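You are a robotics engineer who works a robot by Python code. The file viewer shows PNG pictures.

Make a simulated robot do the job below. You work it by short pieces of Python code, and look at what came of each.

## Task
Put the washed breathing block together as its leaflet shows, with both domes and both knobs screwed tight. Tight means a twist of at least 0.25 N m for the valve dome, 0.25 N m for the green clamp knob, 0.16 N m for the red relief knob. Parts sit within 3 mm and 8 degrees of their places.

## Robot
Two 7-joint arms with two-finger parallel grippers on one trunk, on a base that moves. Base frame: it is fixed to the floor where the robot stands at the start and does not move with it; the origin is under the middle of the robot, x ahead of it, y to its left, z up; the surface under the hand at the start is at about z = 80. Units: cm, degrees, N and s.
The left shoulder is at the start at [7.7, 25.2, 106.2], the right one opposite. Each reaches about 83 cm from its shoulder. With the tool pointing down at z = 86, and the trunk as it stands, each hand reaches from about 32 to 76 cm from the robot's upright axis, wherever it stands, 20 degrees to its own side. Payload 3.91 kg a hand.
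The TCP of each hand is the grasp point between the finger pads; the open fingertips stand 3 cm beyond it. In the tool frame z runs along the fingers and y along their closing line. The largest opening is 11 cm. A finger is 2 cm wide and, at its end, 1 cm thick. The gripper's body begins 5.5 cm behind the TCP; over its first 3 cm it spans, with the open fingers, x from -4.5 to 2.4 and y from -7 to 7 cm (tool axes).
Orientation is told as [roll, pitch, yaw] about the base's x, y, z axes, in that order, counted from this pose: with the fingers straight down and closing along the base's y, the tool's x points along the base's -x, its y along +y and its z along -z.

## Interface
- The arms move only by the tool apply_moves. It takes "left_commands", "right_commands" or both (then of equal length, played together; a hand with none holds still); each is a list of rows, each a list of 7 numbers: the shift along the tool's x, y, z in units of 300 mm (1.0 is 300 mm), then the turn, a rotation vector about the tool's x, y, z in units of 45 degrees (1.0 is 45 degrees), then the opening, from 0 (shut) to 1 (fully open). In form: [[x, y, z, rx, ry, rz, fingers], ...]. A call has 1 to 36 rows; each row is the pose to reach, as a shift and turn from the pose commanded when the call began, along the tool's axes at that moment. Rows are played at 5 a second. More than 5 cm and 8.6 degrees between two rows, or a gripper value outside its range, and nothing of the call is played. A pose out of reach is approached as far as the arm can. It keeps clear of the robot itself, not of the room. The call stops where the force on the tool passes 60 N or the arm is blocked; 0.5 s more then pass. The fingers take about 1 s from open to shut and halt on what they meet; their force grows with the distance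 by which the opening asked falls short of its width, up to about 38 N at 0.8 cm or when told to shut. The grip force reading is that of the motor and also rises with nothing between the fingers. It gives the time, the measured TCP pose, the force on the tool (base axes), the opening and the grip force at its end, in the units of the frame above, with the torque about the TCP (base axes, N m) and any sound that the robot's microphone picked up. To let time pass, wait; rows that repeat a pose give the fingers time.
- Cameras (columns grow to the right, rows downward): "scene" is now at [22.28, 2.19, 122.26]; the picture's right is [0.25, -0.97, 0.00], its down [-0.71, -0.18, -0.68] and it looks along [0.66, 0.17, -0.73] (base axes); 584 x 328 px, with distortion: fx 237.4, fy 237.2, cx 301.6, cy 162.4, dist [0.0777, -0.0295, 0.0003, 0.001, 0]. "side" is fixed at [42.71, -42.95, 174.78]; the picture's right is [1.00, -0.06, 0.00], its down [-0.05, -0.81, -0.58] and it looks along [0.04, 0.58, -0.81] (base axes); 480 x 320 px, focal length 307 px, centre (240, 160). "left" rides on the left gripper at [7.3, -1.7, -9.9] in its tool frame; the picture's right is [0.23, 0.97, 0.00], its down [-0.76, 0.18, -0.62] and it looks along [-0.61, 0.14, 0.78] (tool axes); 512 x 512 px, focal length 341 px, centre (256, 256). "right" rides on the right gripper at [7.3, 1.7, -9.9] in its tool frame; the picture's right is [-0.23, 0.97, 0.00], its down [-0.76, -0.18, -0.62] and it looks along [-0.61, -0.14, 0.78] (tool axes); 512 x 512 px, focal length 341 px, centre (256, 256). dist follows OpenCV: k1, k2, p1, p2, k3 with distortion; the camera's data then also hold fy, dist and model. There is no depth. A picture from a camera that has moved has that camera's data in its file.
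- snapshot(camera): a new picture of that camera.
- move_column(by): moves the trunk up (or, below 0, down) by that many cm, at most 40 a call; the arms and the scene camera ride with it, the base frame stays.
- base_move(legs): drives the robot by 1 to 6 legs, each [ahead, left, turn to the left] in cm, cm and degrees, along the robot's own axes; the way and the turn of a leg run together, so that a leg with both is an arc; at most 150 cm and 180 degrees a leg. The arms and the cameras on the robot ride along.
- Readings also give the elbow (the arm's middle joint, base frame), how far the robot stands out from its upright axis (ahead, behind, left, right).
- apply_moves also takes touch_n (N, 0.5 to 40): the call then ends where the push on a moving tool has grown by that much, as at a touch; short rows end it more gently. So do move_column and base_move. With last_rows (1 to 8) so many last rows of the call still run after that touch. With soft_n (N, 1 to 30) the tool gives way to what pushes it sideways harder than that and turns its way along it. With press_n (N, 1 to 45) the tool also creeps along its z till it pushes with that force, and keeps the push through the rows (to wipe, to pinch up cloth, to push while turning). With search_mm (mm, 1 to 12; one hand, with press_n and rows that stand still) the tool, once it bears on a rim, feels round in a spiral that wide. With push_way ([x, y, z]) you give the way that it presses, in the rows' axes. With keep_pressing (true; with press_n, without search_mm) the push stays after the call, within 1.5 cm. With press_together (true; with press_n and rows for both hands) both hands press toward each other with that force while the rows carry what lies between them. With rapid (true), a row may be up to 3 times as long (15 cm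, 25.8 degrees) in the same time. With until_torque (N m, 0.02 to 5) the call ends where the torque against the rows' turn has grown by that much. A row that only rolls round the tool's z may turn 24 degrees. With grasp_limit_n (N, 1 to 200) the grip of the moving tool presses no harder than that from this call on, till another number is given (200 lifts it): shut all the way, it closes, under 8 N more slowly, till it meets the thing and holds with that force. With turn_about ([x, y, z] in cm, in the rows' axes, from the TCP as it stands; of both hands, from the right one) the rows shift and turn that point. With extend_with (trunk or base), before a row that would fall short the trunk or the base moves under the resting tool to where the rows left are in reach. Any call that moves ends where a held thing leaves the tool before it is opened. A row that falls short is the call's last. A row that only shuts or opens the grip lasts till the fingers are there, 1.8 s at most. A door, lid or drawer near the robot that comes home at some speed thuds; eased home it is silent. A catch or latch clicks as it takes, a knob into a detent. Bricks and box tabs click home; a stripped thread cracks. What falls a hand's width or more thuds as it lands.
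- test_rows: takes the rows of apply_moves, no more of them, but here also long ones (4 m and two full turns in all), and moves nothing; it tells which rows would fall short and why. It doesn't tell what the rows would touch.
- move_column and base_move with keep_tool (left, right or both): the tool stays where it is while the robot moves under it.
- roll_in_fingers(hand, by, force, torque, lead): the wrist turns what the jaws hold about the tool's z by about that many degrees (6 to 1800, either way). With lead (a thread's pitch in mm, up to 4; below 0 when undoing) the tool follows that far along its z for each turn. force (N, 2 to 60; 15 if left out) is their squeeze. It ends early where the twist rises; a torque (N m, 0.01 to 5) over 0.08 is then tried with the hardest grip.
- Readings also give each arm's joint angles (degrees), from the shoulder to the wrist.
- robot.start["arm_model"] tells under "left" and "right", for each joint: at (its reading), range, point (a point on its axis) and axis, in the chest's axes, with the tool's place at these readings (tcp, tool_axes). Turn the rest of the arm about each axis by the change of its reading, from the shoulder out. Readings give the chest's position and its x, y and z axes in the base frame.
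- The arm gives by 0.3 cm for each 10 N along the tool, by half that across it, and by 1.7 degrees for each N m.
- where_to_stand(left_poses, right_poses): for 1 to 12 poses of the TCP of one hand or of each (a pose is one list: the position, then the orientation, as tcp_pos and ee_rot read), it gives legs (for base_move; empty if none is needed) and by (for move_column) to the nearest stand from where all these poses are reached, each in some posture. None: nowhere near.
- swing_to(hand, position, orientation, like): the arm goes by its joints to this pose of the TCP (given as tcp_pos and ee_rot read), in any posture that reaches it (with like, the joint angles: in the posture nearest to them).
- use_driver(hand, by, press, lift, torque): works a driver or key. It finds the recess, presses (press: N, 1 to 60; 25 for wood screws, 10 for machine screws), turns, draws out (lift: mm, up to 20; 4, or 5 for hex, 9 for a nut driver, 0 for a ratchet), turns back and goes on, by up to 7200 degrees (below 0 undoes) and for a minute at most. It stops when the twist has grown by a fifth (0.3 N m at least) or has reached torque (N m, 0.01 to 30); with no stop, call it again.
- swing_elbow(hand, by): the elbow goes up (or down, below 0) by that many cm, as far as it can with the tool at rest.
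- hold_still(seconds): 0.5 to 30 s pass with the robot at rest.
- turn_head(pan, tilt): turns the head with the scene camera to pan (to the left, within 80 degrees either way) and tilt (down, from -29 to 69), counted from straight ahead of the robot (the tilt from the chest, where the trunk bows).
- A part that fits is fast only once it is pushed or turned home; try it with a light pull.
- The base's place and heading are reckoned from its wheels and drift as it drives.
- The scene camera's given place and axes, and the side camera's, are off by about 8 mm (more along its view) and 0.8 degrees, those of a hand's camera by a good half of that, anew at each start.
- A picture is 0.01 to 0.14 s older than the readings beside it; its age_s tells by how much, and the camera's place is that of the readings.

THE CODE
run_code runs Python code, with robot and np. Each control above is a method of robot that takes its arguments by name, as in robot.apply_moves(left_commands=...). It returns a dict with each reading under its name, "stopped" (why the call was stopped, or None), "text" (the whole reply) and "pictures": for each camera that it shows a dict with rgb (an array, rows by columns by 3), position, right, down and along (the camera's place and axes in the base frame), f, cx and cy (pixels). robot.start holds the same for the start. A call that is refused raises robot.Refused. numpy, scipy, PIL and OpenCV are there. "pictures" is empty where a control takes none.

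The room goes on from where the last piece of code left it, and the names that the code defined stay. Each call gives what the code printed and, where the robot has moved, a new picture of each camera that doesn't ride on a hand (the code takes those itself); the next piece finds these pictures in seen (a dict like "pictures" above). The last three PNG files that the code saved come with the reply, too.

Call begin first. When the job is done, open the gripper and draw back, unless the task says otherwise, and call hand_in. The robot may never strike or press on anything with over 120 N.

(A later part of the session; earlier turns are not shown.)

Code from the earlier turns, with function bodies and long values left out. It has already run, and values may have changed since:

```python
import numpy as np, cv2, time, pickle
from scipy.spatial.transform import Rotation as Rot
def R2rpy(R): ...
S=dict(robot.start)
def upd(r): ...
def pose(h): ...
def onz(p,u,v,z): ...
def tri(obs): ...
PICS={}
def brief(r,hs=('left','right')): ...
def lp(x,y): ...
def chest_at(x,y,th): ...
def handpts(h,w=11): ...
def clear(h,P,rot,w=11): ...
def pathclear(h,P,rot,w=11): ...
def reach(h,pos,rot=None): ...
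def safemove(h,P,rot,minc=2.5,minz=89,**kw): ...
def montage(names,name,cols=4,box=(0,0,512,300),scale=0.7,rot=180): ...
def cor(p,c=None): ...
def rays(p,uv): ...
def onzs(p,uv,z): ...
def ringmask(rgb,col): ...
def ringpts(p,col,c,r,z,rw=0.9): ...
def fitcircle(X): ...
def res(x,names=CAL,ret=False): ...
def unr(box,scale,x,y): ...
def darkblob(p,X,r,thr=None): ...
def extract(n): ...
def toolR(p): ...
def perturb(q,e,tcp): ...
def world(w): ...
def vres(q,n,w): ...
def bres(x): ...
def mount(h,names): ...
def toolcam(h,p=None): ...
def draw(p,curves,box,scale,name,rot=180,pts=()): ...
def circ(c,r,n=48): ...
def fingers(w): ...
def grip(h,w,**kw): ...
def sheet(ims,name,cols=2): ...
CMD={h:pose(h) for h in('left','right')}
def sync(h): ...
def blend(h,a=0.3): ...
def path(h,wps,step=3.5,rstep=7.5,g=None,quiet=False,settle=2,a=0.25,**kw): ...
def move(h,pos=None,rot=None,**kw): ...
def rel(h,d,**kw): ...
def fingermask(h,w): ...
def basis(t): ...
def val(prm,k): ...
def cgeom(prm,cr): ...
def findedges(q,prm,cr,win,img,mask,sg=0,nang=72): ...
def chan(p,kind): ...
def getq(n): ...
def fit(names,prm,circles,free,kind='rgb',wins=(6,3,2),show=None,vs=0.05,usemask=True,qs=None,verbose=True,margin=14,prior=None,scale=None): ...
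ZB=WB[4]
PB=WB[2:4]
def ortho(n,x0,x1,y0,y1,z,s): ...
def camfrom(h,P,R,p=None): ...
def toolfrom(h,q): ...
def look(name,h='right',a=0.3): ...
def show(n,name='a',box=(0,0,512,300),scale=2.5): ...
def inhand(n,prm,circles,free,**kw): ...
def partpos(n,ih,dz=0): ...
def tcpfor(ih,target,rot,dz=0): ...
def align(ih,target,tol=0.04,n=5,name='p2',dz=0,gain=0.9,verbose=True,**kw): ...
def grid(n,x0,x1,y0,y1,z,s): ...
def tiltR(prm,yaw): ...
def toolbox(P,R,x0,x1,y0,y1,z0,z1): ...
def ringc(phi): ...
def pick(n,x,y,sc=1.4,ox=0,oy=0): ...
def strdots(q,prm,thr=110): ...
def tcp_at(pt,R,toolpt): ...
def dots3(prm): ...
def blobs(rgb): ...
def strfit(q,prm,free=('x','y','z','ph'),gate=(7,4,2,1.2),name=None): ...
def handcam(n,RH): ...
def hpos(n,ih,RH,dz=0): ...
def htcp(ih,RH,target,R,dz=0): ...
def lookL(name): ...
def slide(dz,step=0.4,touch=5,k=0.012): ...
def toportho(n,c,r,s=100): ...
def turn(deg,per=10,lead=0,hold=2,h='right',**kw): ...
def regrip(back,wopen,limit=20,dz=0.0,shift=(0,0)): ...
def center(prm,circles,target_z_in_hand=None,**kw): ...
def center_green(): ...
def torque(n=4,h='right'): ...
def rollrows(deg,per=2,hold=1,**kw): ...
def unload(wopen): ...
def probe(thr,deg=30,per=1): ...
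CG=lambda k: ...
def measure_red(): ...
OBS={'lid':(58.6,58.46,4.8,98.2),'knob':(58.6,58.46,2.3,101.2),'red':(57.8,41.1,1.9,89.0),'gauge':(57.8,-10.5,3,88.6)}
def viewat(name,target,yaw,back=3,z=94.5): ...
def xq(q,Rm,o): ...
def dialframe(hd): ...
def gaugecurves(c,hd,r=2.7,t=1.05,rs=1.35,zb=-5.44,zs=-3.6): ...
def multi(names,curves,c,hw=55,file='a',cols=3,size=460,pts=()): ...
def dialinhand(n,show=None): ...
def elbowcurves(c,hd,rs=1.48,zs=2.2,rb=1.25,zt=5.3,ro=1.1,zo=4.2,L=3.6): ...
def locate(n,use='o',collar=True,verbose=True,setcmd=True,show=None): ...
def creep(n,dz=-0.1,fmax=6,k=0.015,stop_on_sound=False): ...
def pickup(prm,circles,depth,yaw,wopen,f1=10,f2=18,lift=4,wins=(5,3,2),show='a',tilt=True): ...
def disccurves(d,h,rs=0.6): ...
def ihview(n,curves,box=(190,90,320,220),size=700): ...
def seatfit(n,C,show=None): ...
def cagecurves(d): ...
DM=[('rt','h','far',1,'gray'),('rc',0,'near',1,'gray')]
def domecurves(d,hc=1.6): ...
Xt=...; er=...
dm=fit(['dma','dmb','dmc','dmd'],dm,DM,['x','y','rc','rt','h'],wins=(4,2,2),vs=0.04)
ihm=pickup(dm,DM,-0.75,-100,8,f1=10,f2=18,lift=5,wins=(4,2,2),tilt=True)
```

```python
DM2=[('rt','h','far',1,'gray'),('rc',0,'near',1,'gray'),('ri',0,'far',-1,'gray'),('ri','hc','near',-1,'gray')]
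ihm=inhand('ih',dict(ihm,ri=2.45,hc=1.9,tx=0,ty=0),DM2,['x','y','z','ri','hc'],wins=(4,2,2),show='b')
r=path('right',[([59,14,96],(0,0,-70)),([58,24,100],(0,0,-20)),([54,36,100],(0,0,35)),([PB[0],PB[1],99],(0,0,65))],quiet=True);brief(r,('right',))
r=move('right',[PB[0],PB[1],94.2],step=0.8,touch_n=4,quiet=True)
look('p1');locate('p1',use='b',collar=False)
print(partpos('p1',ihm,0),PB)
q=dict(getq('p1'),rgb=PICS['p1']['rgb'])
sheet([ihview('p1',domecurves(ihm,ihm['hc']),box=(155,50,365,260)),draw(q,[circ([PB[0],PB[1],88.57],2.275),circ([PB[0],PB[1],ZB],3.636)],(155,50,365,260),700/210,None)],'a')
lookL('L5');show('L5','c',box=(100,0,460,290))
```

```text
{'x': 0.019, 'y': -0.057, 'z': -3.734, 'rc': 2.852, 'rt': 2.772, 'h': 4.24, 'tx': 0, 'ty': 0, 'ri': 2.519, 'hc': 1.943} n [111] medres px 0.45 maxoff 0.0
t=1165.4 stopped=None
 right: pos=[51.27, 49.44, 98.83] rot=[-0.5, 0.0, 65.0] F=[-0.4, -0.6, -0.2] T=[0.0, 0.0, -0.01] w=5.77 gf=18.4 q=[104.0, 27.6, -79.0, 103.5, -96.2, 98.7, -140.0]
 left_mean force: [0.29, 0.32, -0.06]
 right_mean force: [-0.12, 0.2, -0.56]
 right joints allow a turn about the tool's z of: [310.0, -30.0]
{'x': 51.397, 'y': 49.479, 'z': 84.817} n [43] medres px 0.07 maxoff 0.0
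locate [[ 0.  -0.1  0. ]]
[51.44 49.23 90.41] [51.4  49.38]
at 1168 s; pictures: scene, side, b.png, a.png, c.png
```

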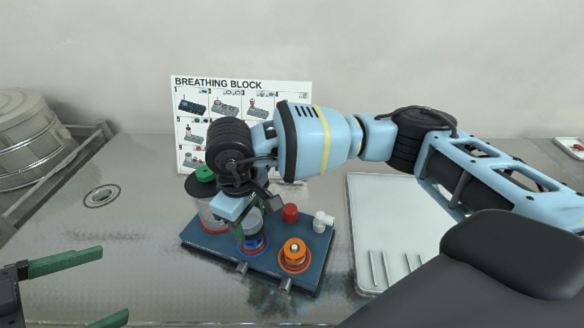

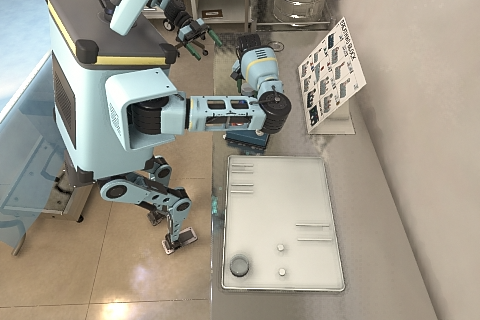

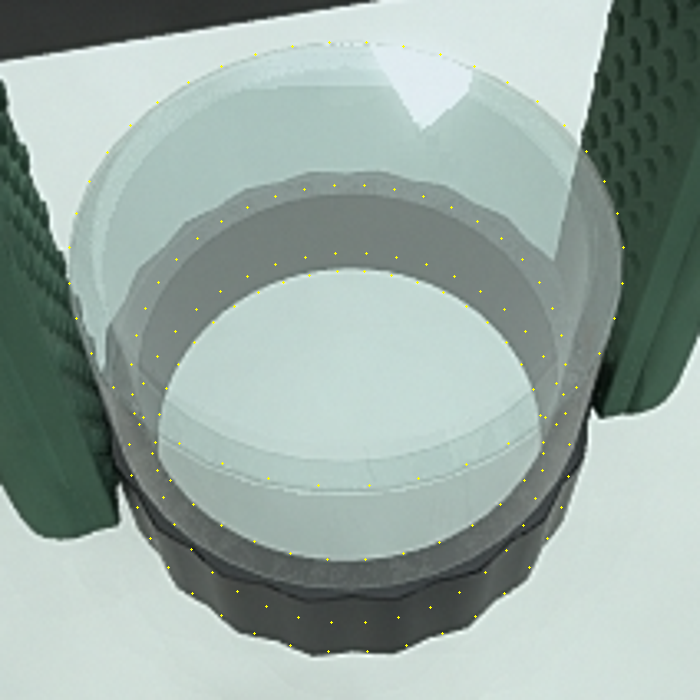

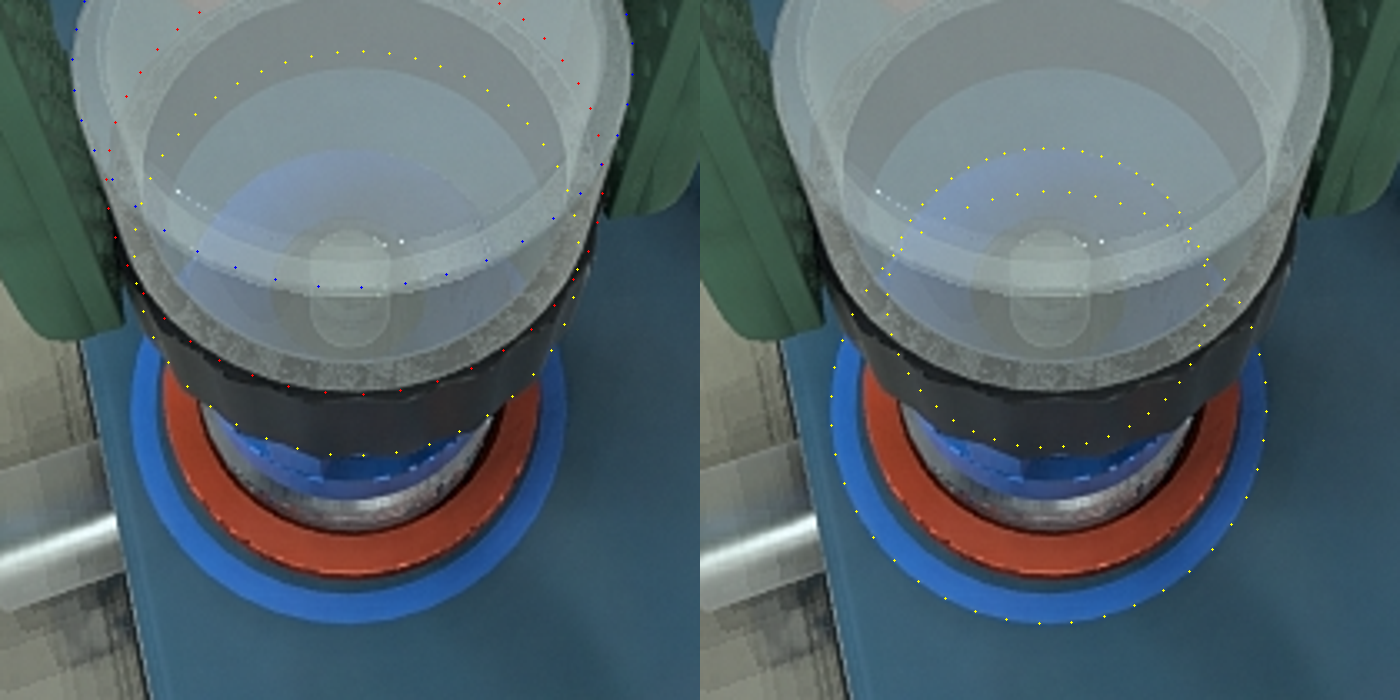

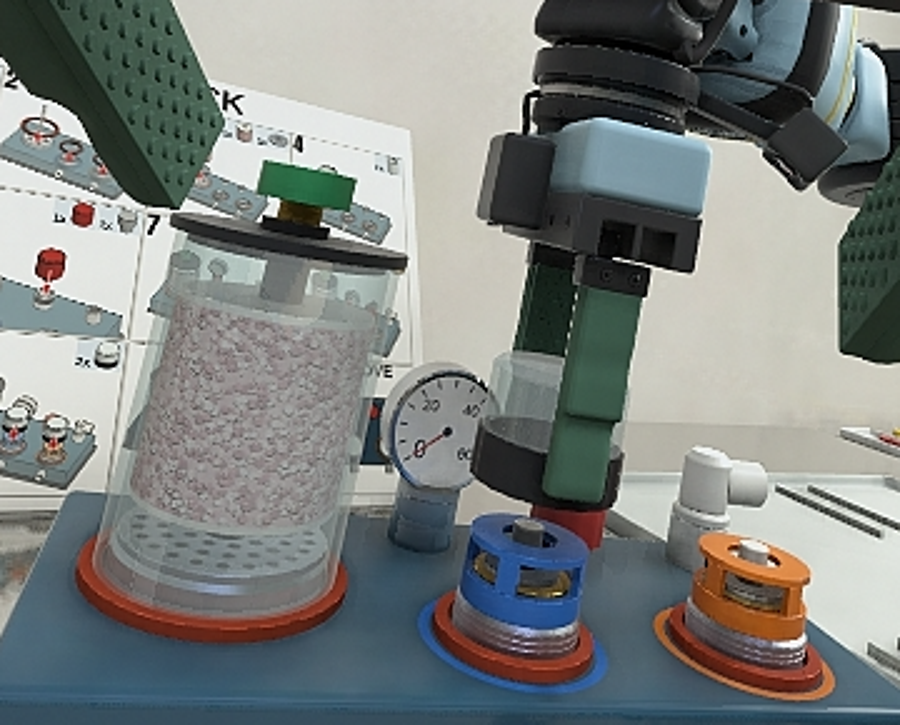

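```python
def level(n=2):
    for i in range(n):
        look('cc',a=0);r_=R2rpy(PICS['cc']['R']);P,R=CMD['right']
        if max(abs(r_[0]),abs(r_[1]))<0.2: break
        Rc=Rot.from_euler('xy',[-r_[0],-r_[1]],degrees=True).as_matrix()
        z=PICS['cc']['R'][:,2];ax=np.cross(z,[0,0,-1.]);Rc=Rot.from_rotvec(ax).as_matrix()
        move('right',P,Rc@R,quiet=True,a=0)
    print('level',np.round(R2rpy(pose('right')[1]),2))
level()
ihm=dict(ihm,x=-0.01,y=-0.05,z=-3.72)
look('p1',a=0);locate('p1',use='b',collar=False,verbose=False)
T=np.array([PB[0],PB[1]-0.01,89.2])
e=partpos('p1',ihm,0)-T
rel('right',-e,step=0.3,quiet=True,a=0,touch_n=3)
align(ihm,T,use='b',collar=False,n=4,tol=0.06)
r=rel('right',[0,0,-2.4],step=0.15,touch_n=2.8,a=0,settle=3)
look('p2',a=0);locate('p2',use='b',collar=False,setcmd=False,show='a');print(partpos('p2',ihm,0)-[PB[0],PB[1],0])
lookL('L5');show('L5','c',box=(180,10,300,130),scale=6)
```

```text
level [-0.1 -0.3 65.1]
align 0 [ 0.02 -0.06  0.01] rpy [-0.09 -0.31 65.07]
align 1 [0.03 0.05 0.11] rpy [-0.08 -0.24 65.05]
t=1175.4 stopped=None
 right: pos=[51.45, 49.42, 90.5] rot=[-0.1, -0.3, 65.1] F=[-0.4, -0.2, 0.5] T=[0.02, 0.01, 0.0] w=5.77 gf=18.2 q=[96.8, 27.7, -83.8, 101.4, -104.2, 91.3, -141.9]
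 left_mean force: [-0.07, 0.41, 0.04]
 right_mean force: [-0.03, -0.02, -0.1]
 right joints allow a turn about the tool's z of: [320.0, -30.0]
{'x': 51.41, 'y': 49.477, 'z': 84.84} n [36] medres px 0.05 maxoff 0.0
locate [[-0.01 -0.1  -0.02]]
[ 0.02 -0.05 86.89]
at 1175 s; pictures: scene, side, a.png, c.png
```

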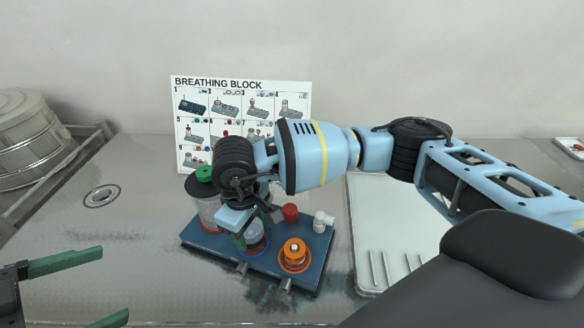

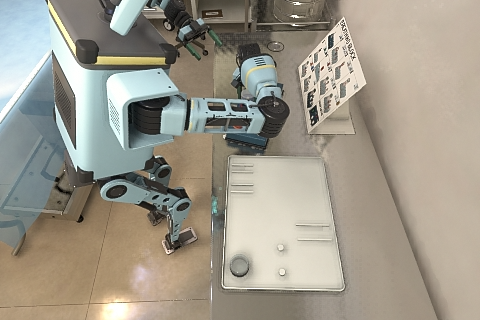

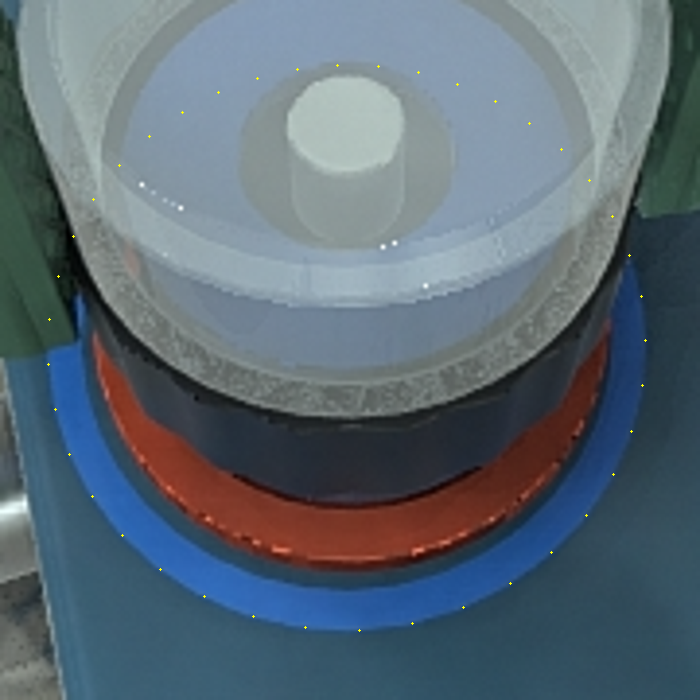

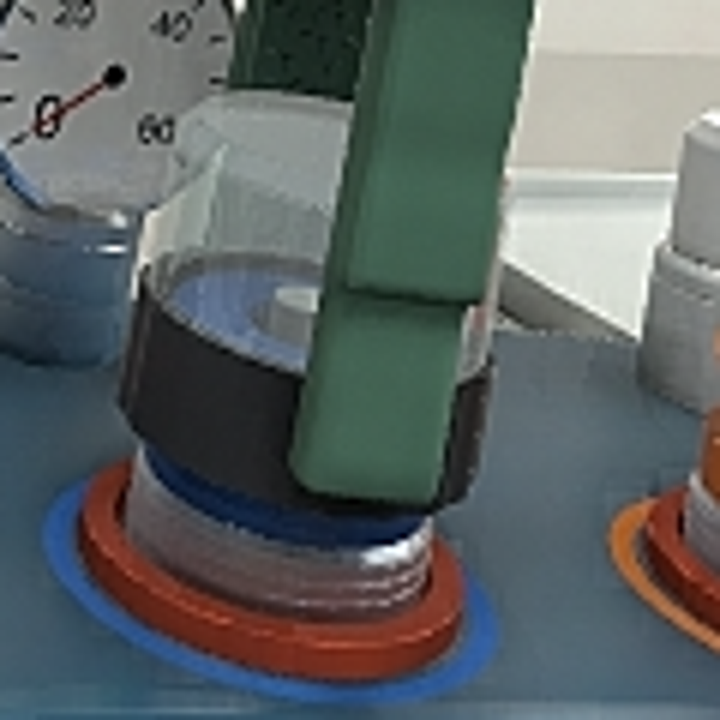

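```python
rel('right',[-0.02,0.04,0],quiet=True,a=0)
r,h=creep(16,-0.1,fmax=2.5)
look('p2',a=0);locate('p2',use='b',collar=False,setcmd=False,show='a');print(partpos('p2',ihm,0)-[PB[0],PB[1],0])
lookL('L5');show('L5','c',box=(180,10,300,130),scale=6)
```

```text
[51.3, 49.47, 90.43] [-0.09 -0.42 -0.64] [-0.02, 0.0, 0.03] 
[51.32, 49.5, 90.32] [-0.21 -0.11 -0.85] [-0.01, -0.01, 0.02] 
[51.32, 49.5, 90.32] [-0.04  0.22 -0.36] [-0.01, 0.01, -0.04] 
[51.37, 49.49, 90.1] [ 0.34  0.22 -0.4 ] [0.05, -0.01, 0.02] 
[51.41, 49.56, 89.93] [ 0.32  0.02 -0.58] [0.03, 0.0, -0.01] 
[51.33, 49.59, 89.84] [ 0.27 -0.74 -0.77] [-0.06, -0.01, -0.01] 
[51.33, 49.48, 89.75] [ 0.8  -1.34 -0.9 ] [0.0, -0.01, 0.04] 
[51.33, 49.48, 89.75] [ 2.35 -0.56 -0.31] [-0.03, 0.0, -0.01] 
[51.33, 49.48, 89.75] [ 2.43 -0.06  2.23] [-0.04, 0.01, 0.0] 
[51.33, 49.47, 89.75] [0.78 2.38 2.48] [0.04, 0.01, -0.03] 
[51.33, 49.47, 89.75] [ 0.92 -0.32  4.93] [0.02, -0.01, 0.04] 
{'x': 51.498, 'y': 49.448, 'z': 84.595} n [35] medres px 0.08 maxoff 0.0
locate [[-0.1  -0.07  0.23]]
[ 0.01  0.03 86.04]
at 1189 s; pictures: scene, side, a.png, c.png
```

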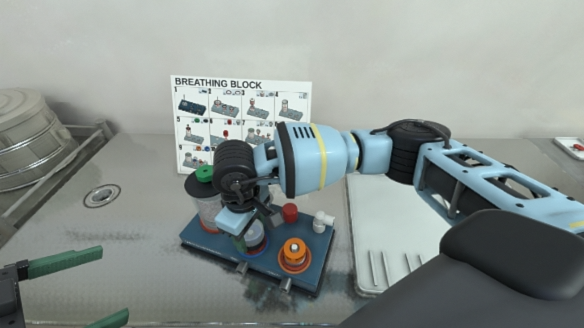

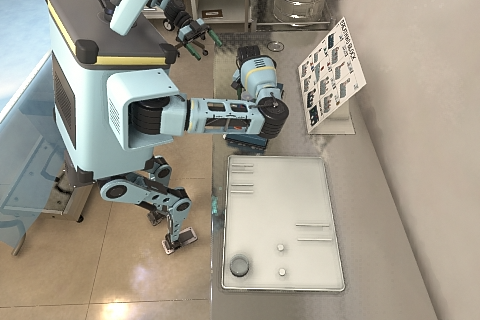

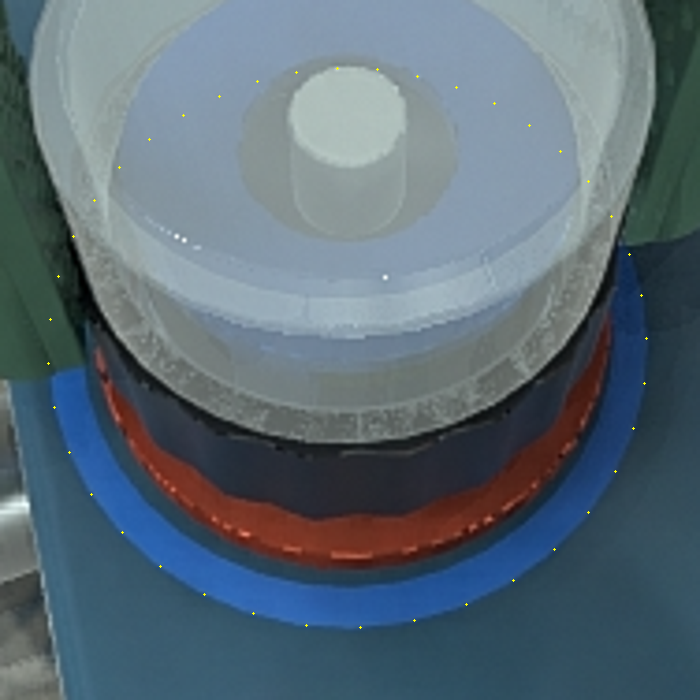

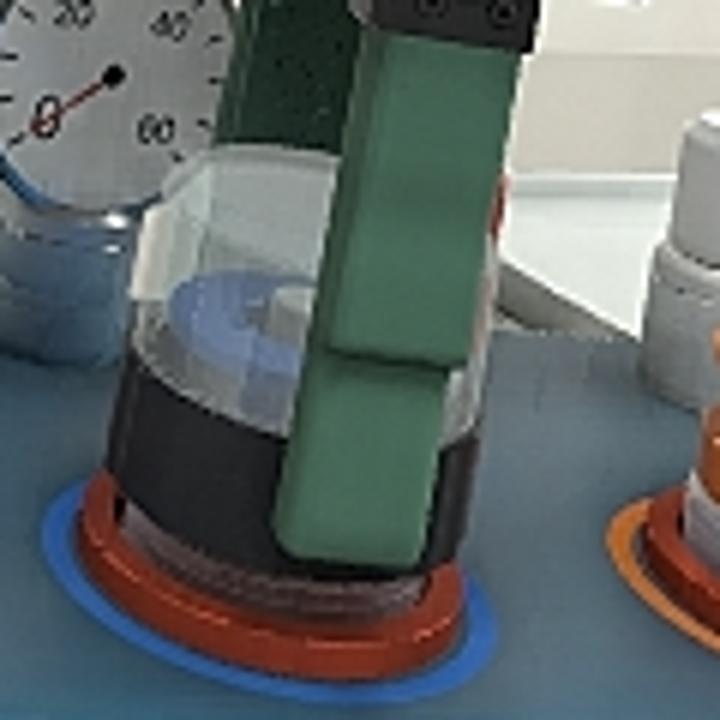

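```python
rel('right',[0,0,0.08],quiet=True,a=0)
r=turn(70,per=6,press_n=3,until_torque=0.12,hold=1)
lookL('L5');show('L5','c',box=(100,0,460,290))
```

```text
t=1192.4 stopped=None
 right: pos=[51.41, 49.39, 89.63] rot=[0.0, -0.3, -5.0] F=[-0.2, -0.1, 3.0] T=[-0.01, -0.01, 0.04] w=5.76 gf=17.3 q=[91.4, 26.8, -78.5, 100.7, -108.5, 95.0, -73.5]
 right joints allow a turn about the tool's z of: [250.0, -100.0]
at 1192 s; pictures: scene, side, c.png
```

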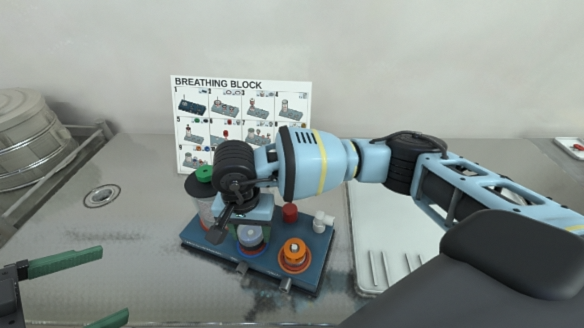

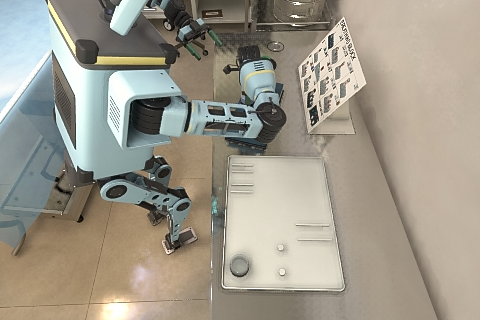

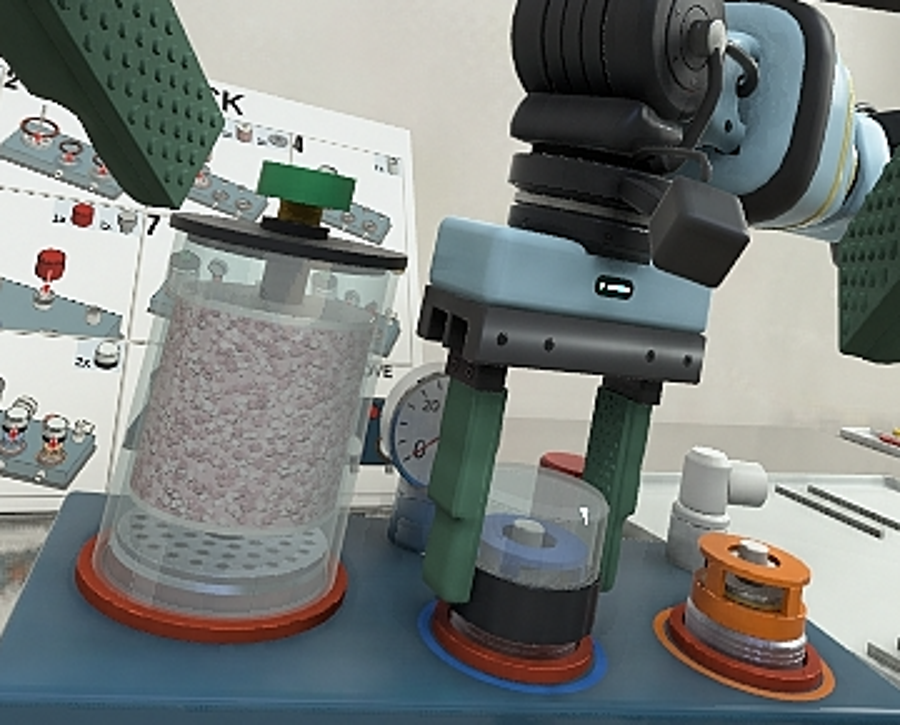

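```python
r=turn(50,per=5,press_n=3,until_torque=0.12,hold=1)
lookL('L5');show('L5','c',box=(100,0,460,290))
```

```text
t=1194.8 stopped=None
 right: pos=[51.39, 49.35, 89.59] rot=[-0.1, -0.1, -55.0] F=[0.9, -3.2, 3.7] T=[-0.25, 0.08, 0.11] w=5.76 gf=17.8 q=[87.6, 25.9, -73.6, 100.6, -111.4, 98.7, -24.9]
 right joints allow a turn about the tool's z of: [200.0, -150.0]
at 1195 s; pictures: scene, side, c.png
```

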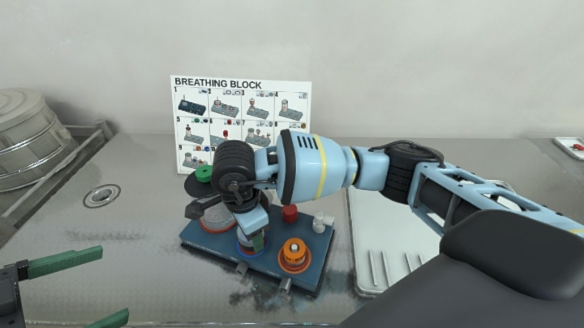

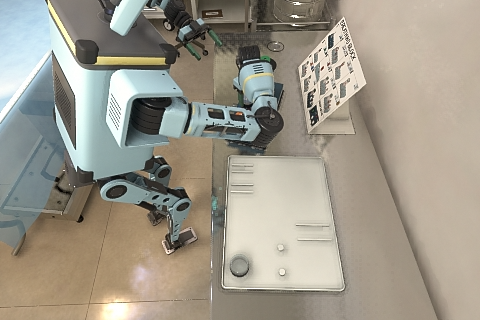

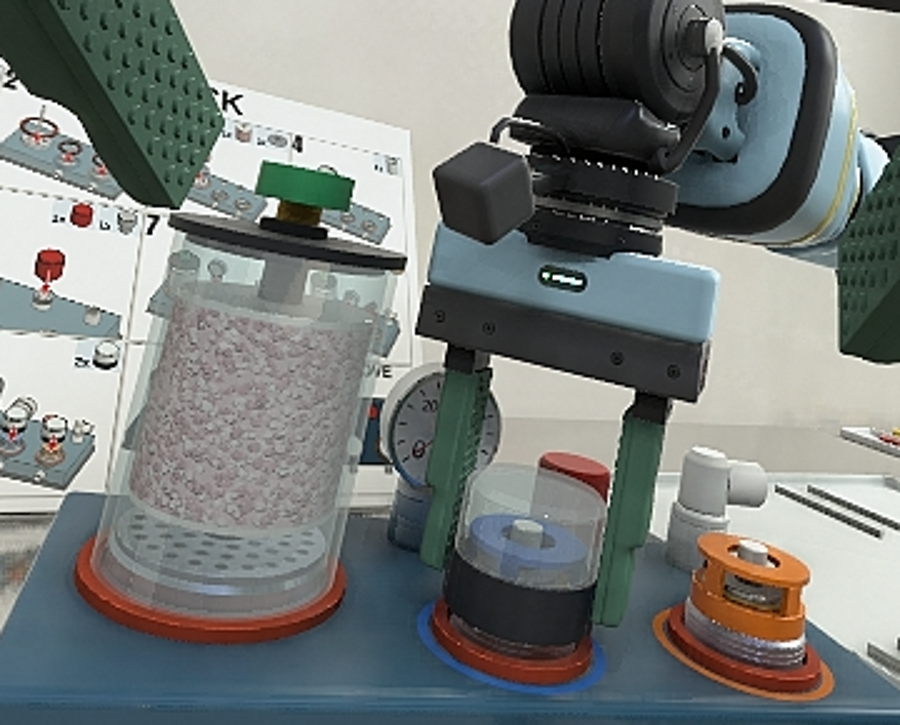

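```python
def domez(n,C,z0,show=None):
    return fit([n],dict(ihm,x=C[0],y=C[1],z=z0,tx=0,ty=0),[('rt','h','all',0,'gray'),('rc',0,'near',1,'red')],['z'],wins=(3,2,2),vs=0.001,verbose=False,show=show)['z']
def recentre(C,use,z0,show=None):
    look('cc',a=0);locate('cc',use=use,collar=False,verbose=False);zd=domez('cc',C,z0,show)
    T=np.array([C[0],C[1],zd])
    align(dict(x=0,y=-0.04,z=-3.72),T,use=use,collar=False,n=3,tol=0.06,verbose=False,name='cc')
    print('dome z',round(zd,3),'err',np.round(partpos('cc',dict(x=0,y=-0.04,z=-3.72),0)-T,2),'rpy',np.round(R2rpy(PICS['cc']['R']),1));return zd
r=regrip(125,7.0,dz=0.05)
ZD=recentre(PB,'b',85.92,show='a')
grip('right',0,grasp_limit_n=18)
r=turn(125,per=6,press_n=2.5,until_torque=0.15,hold=1)
```

```text
dome z 85.859 err [-0.   -0.    0.03] rpy [-0.3  0.1 70.2]
t=1204.4 stopped=None
 right: pos=[51.49, 49.47, 89.62] rot=[-0.2, 0.0, -54.9] F=[0.6, -2.5, 3.0] T=[-0.17, 0.03, -0.03] w=5.77 gf=18.1 q=[88.0, 26.1, -74.2, 100.4, -110.9, 98.0, -24.8]
 right joints allow a turn about the tool's z of: [200.0, -150.0]
at 1204 s; pictures: scene, side, a.png
```

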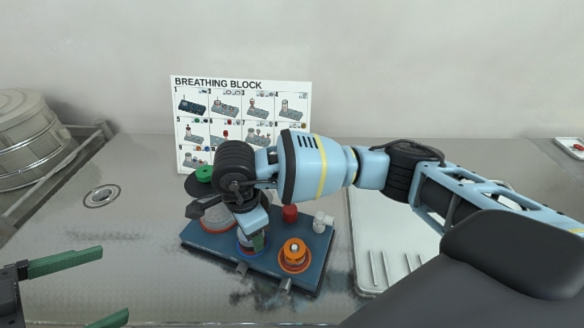

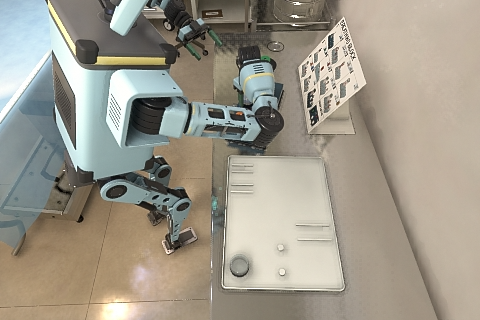

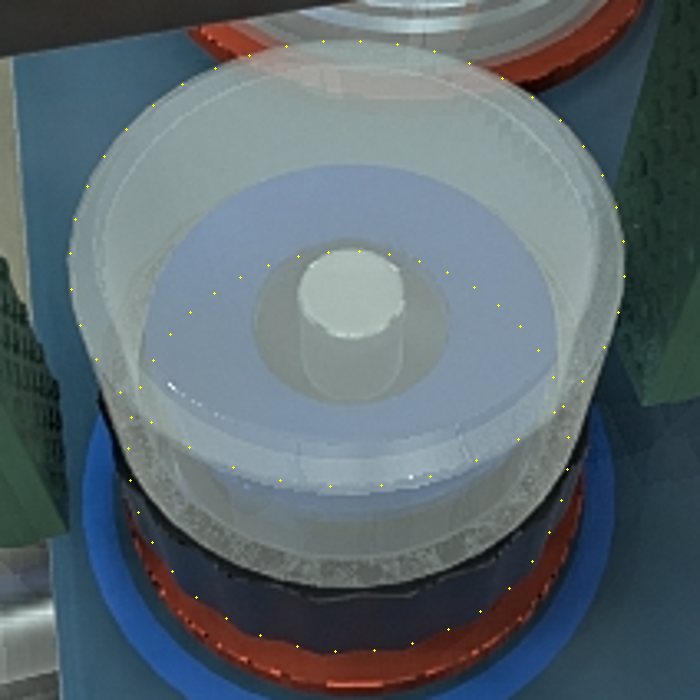

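```python
def yawnow(): return R2rpy(pose('right')[1])[2]
def stroke(C,use,start,deg,thr=0.15,per=6):
    global ZD
    back=(start-yawnow())%360
    regrip(back,7.0,dz=0.03)
    ZD=recentre(C,use,ZD-0.1)
    grip('right',0,grasp_limit_n=18)
    return turn(deg,per=per,press_n=2.5,until_torque=thr,hold=1)
for k in range(2):
    r=stroke(PB,'b',70,125)
    if r['stopped']: break
lookL('L5');show('L5','c',box=(180,10,300,130),scale=6)
```

```text
dome z 85.777 err [-0.01  0.04  0.07] rpy [-0.2  0.1 70. ]
t=1213.4 stopped=None
 right: pos=[51.48, 49.45, 89.37] rot=[-0.1, -0.2, -55.2] F=[0.4, -1.9, 2.5] T=[-0.19, 0.06, 0.04] w=5.79 gf=18.1 q=[88.3, 26.1, -74.8, 100.4, -110.8, 97.7, -24.5]
 right joints allow a turn about the tool's z of: [200.0, -150.0]
dome z 85.696 err [0.02 0.03 0.02] rpy [-0.3  0.3 70.2]
t=1222.7 stopped=None
 right: pos=[51.43, 49.46, 89.4] rot=[-0.3, -0.2, -55.0] F=[0.6, -3.8, 2.5] T=[0.04, 0.01, 0.06] w=5.76 gf=17.8 q=[88.5, 26.2, -75.3, 100.2, -110.5, 97.3, -24.8]
 right joints allow a turn about the tool's z of: [200.0, -150.0]
at 1223 s; pictures: scene, side, c.png
```

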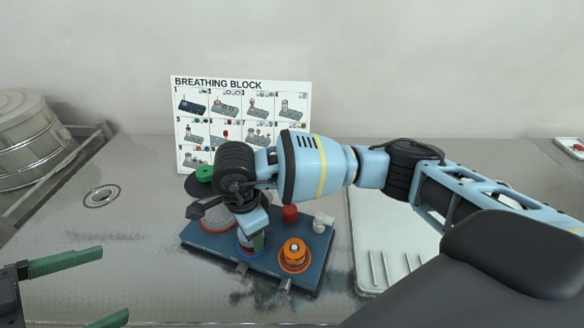

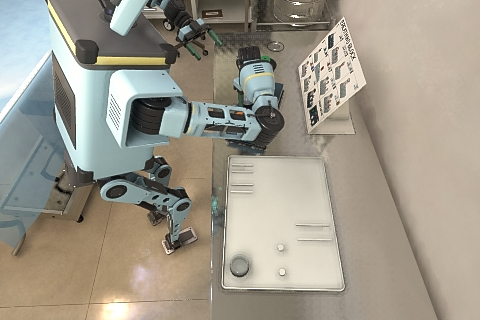

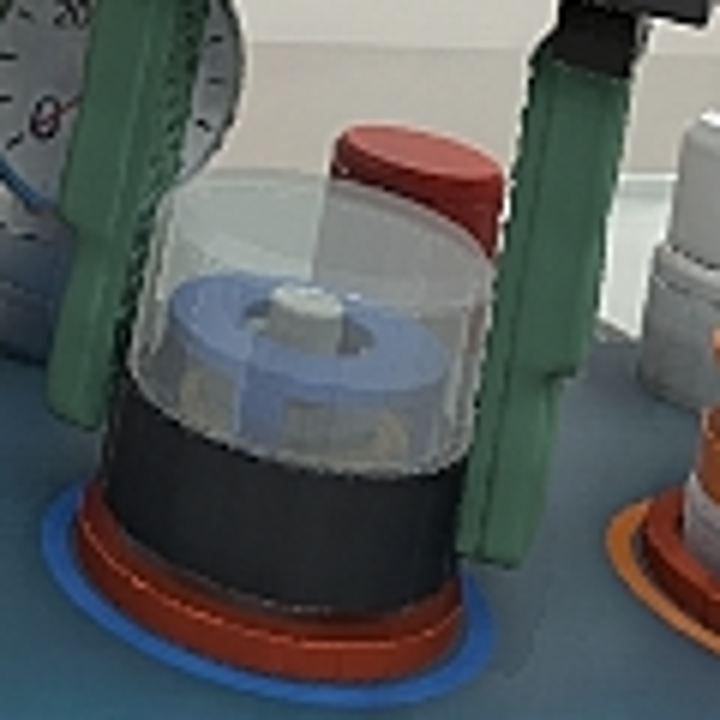

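```python
for k in range(3):
    r=stroke(PB,'b',70,125,thr=0.15,per=5)
    if r['stopped']: break
lookL('L5');show('L5','c',box=(180,10,300,130),scale=6)
```

```text
dome z 85.613 err [0.02 0.05 0.01] rpy [ 0.2  0.1 70.3]
t=1233.0 stopped=None
 right: pos=[51.45, 49.34, 89.22] rot=[-0.4, -0.3, -54.9] F=[-0.8, -5.5, 3.3] T=[-0.17, 0.03, 0.05] w=5.82 gf=18.4 q=[88.6, 26.1, -75.6, 100.0, -110.5, 97.2, -24.7]
 right joints allow a turn about the tool's z of: [200.0, -150.0]
dome z 85.514 err [ 0.01  0.   -0.05] rpy [-0.1  0.1 70.2]
t=1243.8 stopped=None
 right: pos=[51.42, 49.52, 89.08] rot=[-0.2, -0.3, -55.0] F=[-0.1, -3.1, 2.2] T=[0.03, -0.05, 0.04] w=5.74 gf=18.3 q=[88.6, 26.2, -75.8, 100.1, -110.6, 96.8, -24.7]
 right joints allow a turn about the tool's z of: [200.0, -150.0]
dome z 85.439 err [-0.    0.04 -0.04] rpy [-0.1 -0.2 70. ]
t=1254.2 stopped=None
 right: pos=[51.39, 49.32, 88.93] rot=[0.0, -0.4, -55.2] F=[-0.7, -3.1, 2.7] T=[0.0, 0.01, 0.07] w=5.8 gf=17.6 q=[88.5, 26.2, -75.9, 100.2, -110.8, 96.7, -24.4]
 right joints allow a turn about the tool's z of: [200.0, -150.0]
at 1254 s; pictures: scene, side, c.png
```

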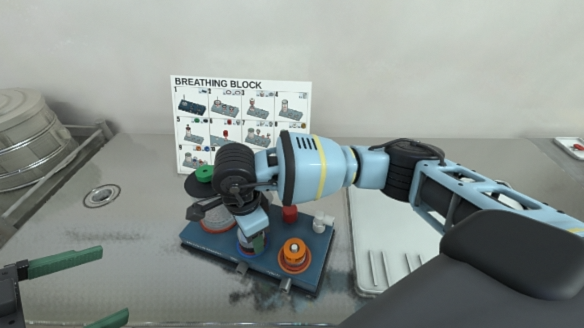

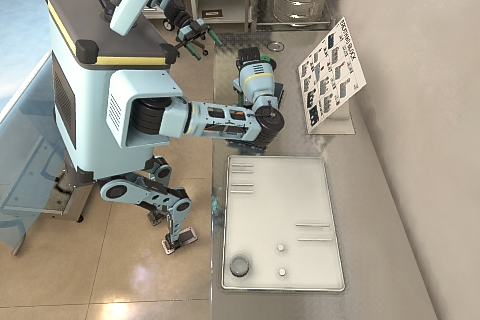

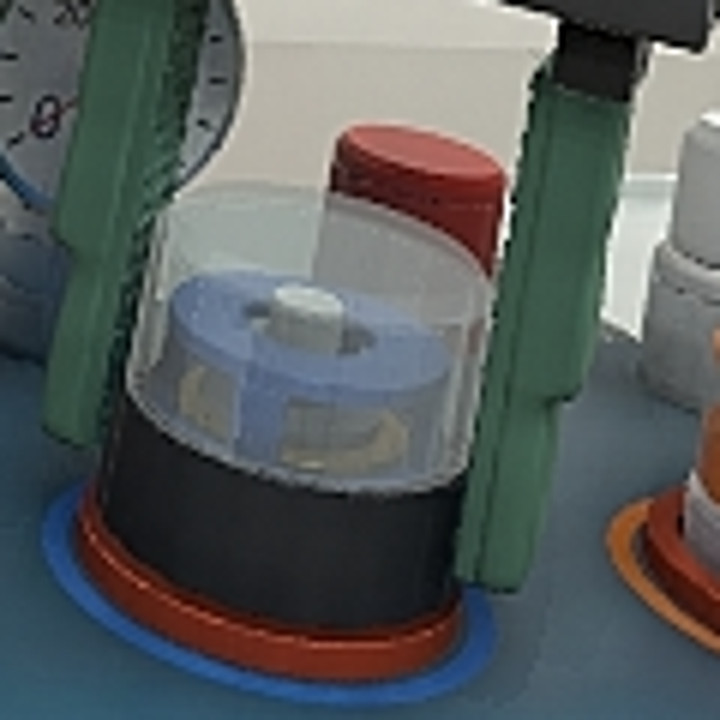

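```python
r=stroke(PB,'b',70,105,thr=0.15,per=3)
print(yawnow())
```

```text
dome z 85.352 err [ 0.   -0.02 -0.06] rpy [-0.1 -0.1 70. ]
t=1267.3 stopped=None
 right: pos=[51.35, 49.46, 88.81] rot=[-0.1, -0.2, -34.6] F=[0.8, -0.6, 3.1] T=[-0.07, 0.01, 0.05] w=5.73 gf=17.6 q=[90.1, 26.7, -78.0, 100.3, -109.6, 94.9, -44.2]
 right joints allow a turn about the tool's z of: [220.0, -130.0]
-34.60000000000001
at 1267 s; pictures: scene, side
```

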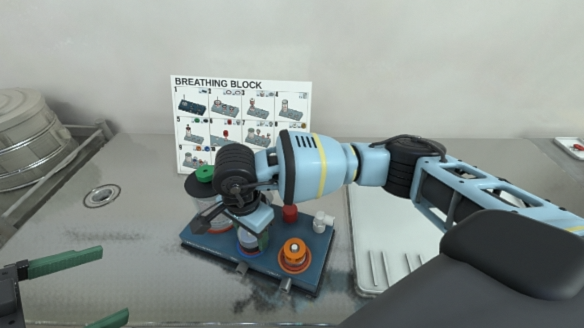

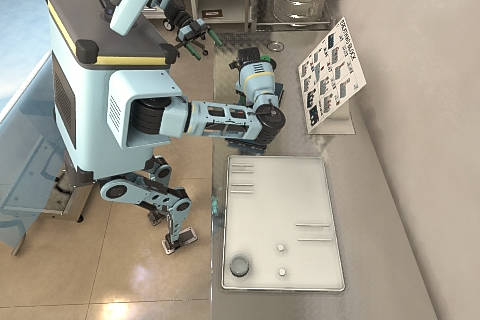

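```python
r=stroke(PB,'b',70,105,thr=0.15,per=3)
print(yawnow())
lookL('L5');show('L5','c',box=(180,10,300,130),scale=6)
```

```text
dome z 85.275 err [ 0.03 -0.01  0.01] rpy [-0.2  0.  69.7]
t=1279.8 stopped=stopped in row 32 (right hand): the torque grew by the amount asked; the commanded pose is now the measured one
 right: pos=[51.26, 49.54, 88.91] rot=[-0.2, 0.0, -22.2] F=[1.0, 0.7, -0.2] T=[-0.02, 0.05, -0.16] w=5.76 gf=17.7 q=[91.1, 26.8, -79.3, 100.1, -108.6, 94.0, -56.6]
 right joints allow a turn about the tool's z of: [240.0, -110.0]
 stopped in row 32 (right hand): the torque grew by the amount asked; the commanded pose is now the measured one
-22.2
at 1280 s; pictures: scene, side, c.png
```

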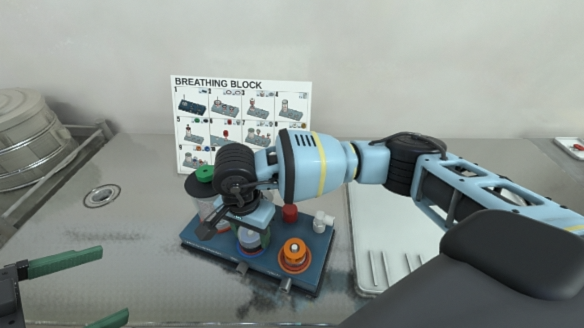

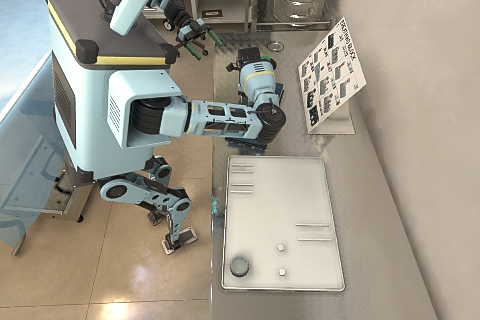

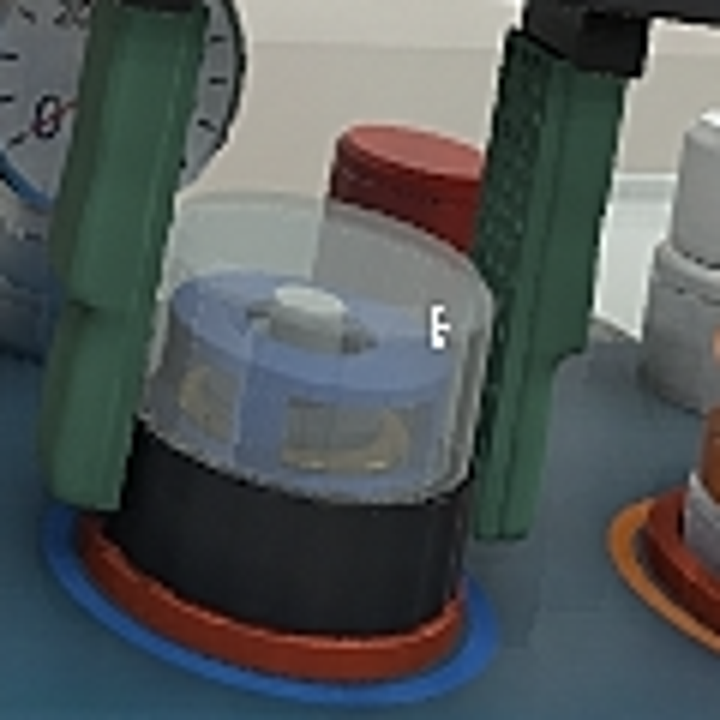

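```python
regrip((65-yawnow())%360,7.0,dz=0.0)
ZD=recentre(PB,'b',ZD-0.05)
grip('right',0,grasp_limit_n=200);T0,F0=torque(2);print(T0,F0)
def tighten(target,nmax=24,stepdeg=1.5):
    vals=[]
    for k in range(nmax):
        r=rollrows(stepdeg,hold=0);vals.append(r['right_ft_torque'][2]);print(r['right_ft_torque'],r['right_wrist_force'],S['right_joint angles'][6],r.get('heard') or '')
        if r.get('heard') or vals[-1]>target+0.04 or (len(vals)>=2 and np.mean(vals[-2:])>=target): break
    return vals
v=tighten(0.32,nmax=20)
```

```text
dome z 85.221 err [-0.02 -0.03 -0.04] rpy [ 0.   0.2 65.4]
[ 0.01 -0.04 -0.04] [ 0.29 -0.19  0.15]
[-0.06, 0.07, 0.17] [0.9, 0.3, -0.4] -141.3 
[-0.01, -0.02, 0.18] [0.8, 0.3, 0.7] -139.8 
[0.01, 0.05, 0.19] [-2.8, 0.0, 0.5] -138.7 
[0.0, 0.0, 0.21] [-0.9, -0.2, 0.6] -136.9 
[0.0, -0.07, 0.22] [-3.1, -0.5, -0.4] -135.9 
[-0.04, -0.18, 0.15] [-0.7, 1.0, 0.4] -134.0 
[-0.04, -0.07, 0.26] [-0.2, 0.8, -3.0] -132.6 
[-0.12, -0.03, 0.29] [-0.9, 1.4, -1.1] -131.0 
[-0.03, -0.04, 0.3] [-0.7, 2.8, -0.6] -129.7 
[-0.2, -0.03, 0.31] [0.1, 1.7, -0.6] -128.2 
[-0.17, 0.05, 0.36] [0.1, 1.5, 0.7] -126.8
at 1289 s; pictures: scene, side
```

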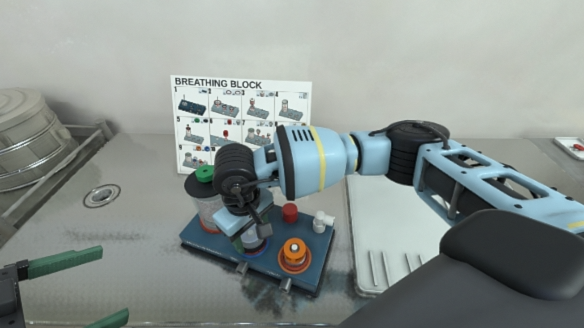

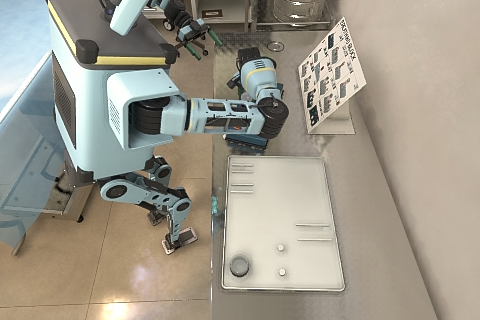

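```python
print(unload(7.0))
for k in range(2):
    r=rollrows(1.2,hold=0);print(r['right_ft_torque'],r['right_wrist_force'],S['right_joint angles'][6],r.get('heard') or '')
grip('right',7.0,grasp_limit_n=18)
r=rel('right',[0,0,6],step=0.8,quiet=True,touch_n=6)
look('fB');locate('fB',use='b',collar=False,verbose=False);print('dome z',domez('fB',PB,85.2,show='b'))
OBS['domeB']=(PB[0],PB[1],2.9,89.6)
r=path('right',[([PB[0],PB[1],99],None),([55,36,99],(0,0,20)),([58,20,99],(0,0,-30)),([54,-4,95],(0,0,-70)),([46,-11,91],(0,0,-90))],quiet=True,g=1.0)
look('dna')
ok=safemove('right',[48,-16,90.5],(0,0,-170),minz=87);look('dnb');print(ok,S['right_joint angles'])
montage(['dna','dnb'],'a',cols=2,scale=1.4)
```

```text
-0.06
[-0.08, -0.19, 0.39] [-0.8, 0.6, 0.3] -125.9 
[-0.27, -0.13, 0.39] [0.6, -0.2, -0.2] -124.6 
dome z 85.18523755727303
True [94.3, 131.4, -100.8, 112.9, -88.0, 62.9, 0.4]
at 1305 s; pictures: scene, side, b.png, a.png
```

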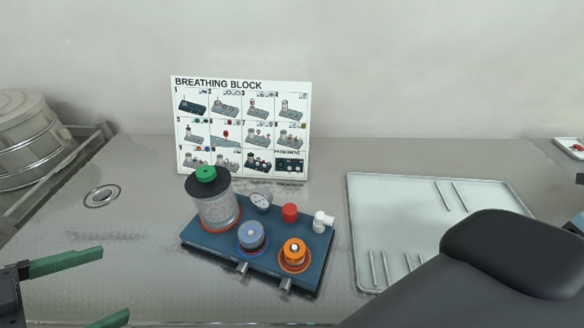

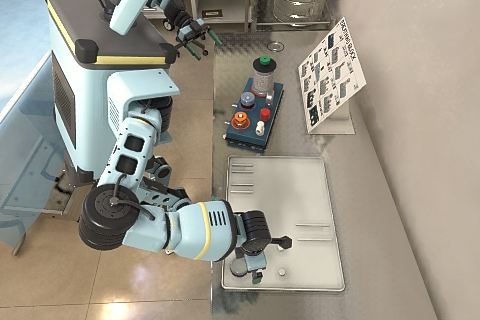

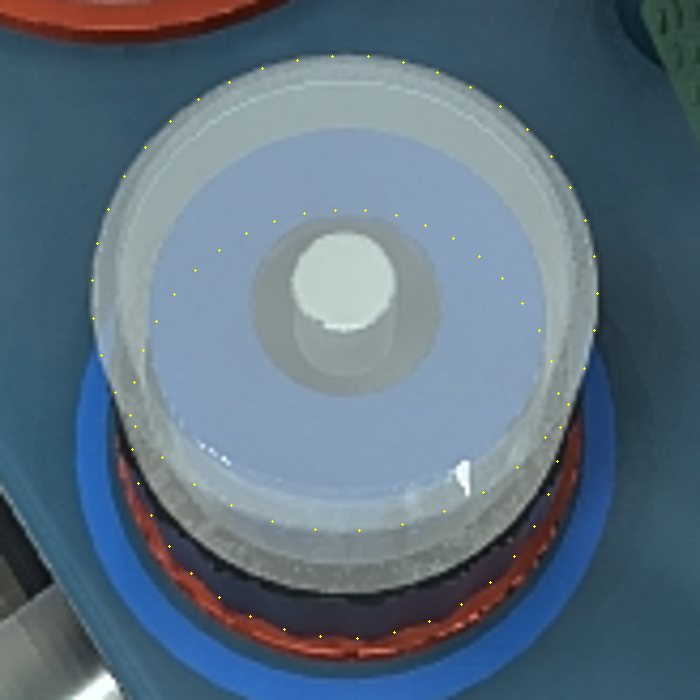

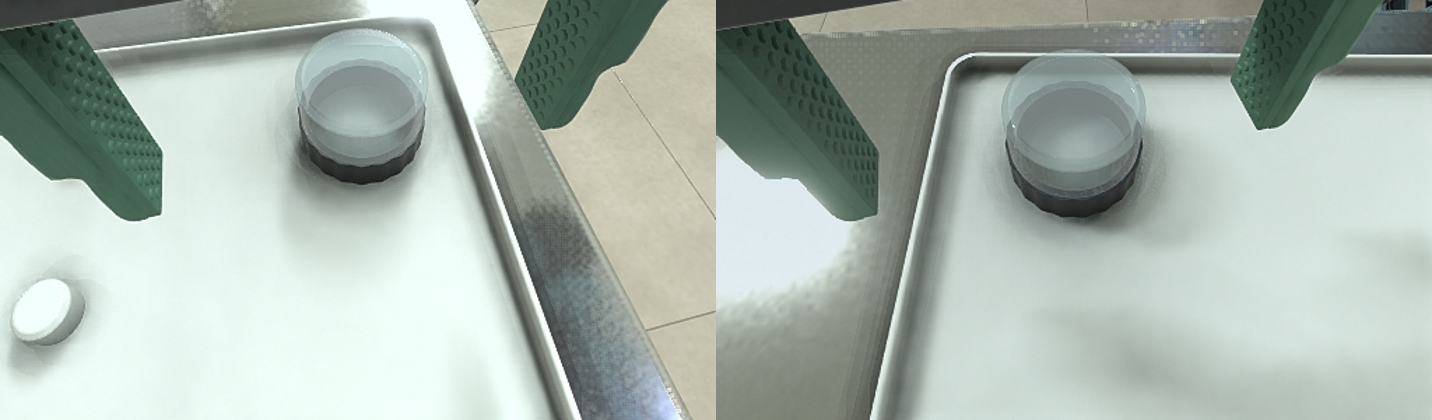

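```python
Xt,er=tri([pick('dna',362,83),pick('dnb',1073,113,ox=716)]);print('top',Xt,er)
dn=fit(['dna','dnb'],dict(dm,x=Xt[0],y=Xt[1]),DM,['x','y','z'],wins=(4,2,2),vs=0.04,show='a')
print('front wall',onz(*pick('dna',440,50),81.8),onz(*pick('dna',500,210),81.8),'right wall',onz(*pick('dnb',945,90,ox=716),81.8),onz(*pick('dnb',900,290,ox=716),81.8))
```

```text
top [ 44.68 -15.86  83.86] [0.09, 0.09]
{'x': 44.731, 'y': -15.756, 'z': 80.304, 'rc': 2.852, 'rt': 2.772, 'h': 4.24} n [47, 52] medres px 0.32 maxoff 0.07
front wall [ 39.9  -18.46  81.8 ] [40.34 -9.99 81.8 ] right wall [ 41.85 -21.62  81.8 ] [ 50.42 -22.28  81.8 ]
at 1305 s; pictures: a.png
```

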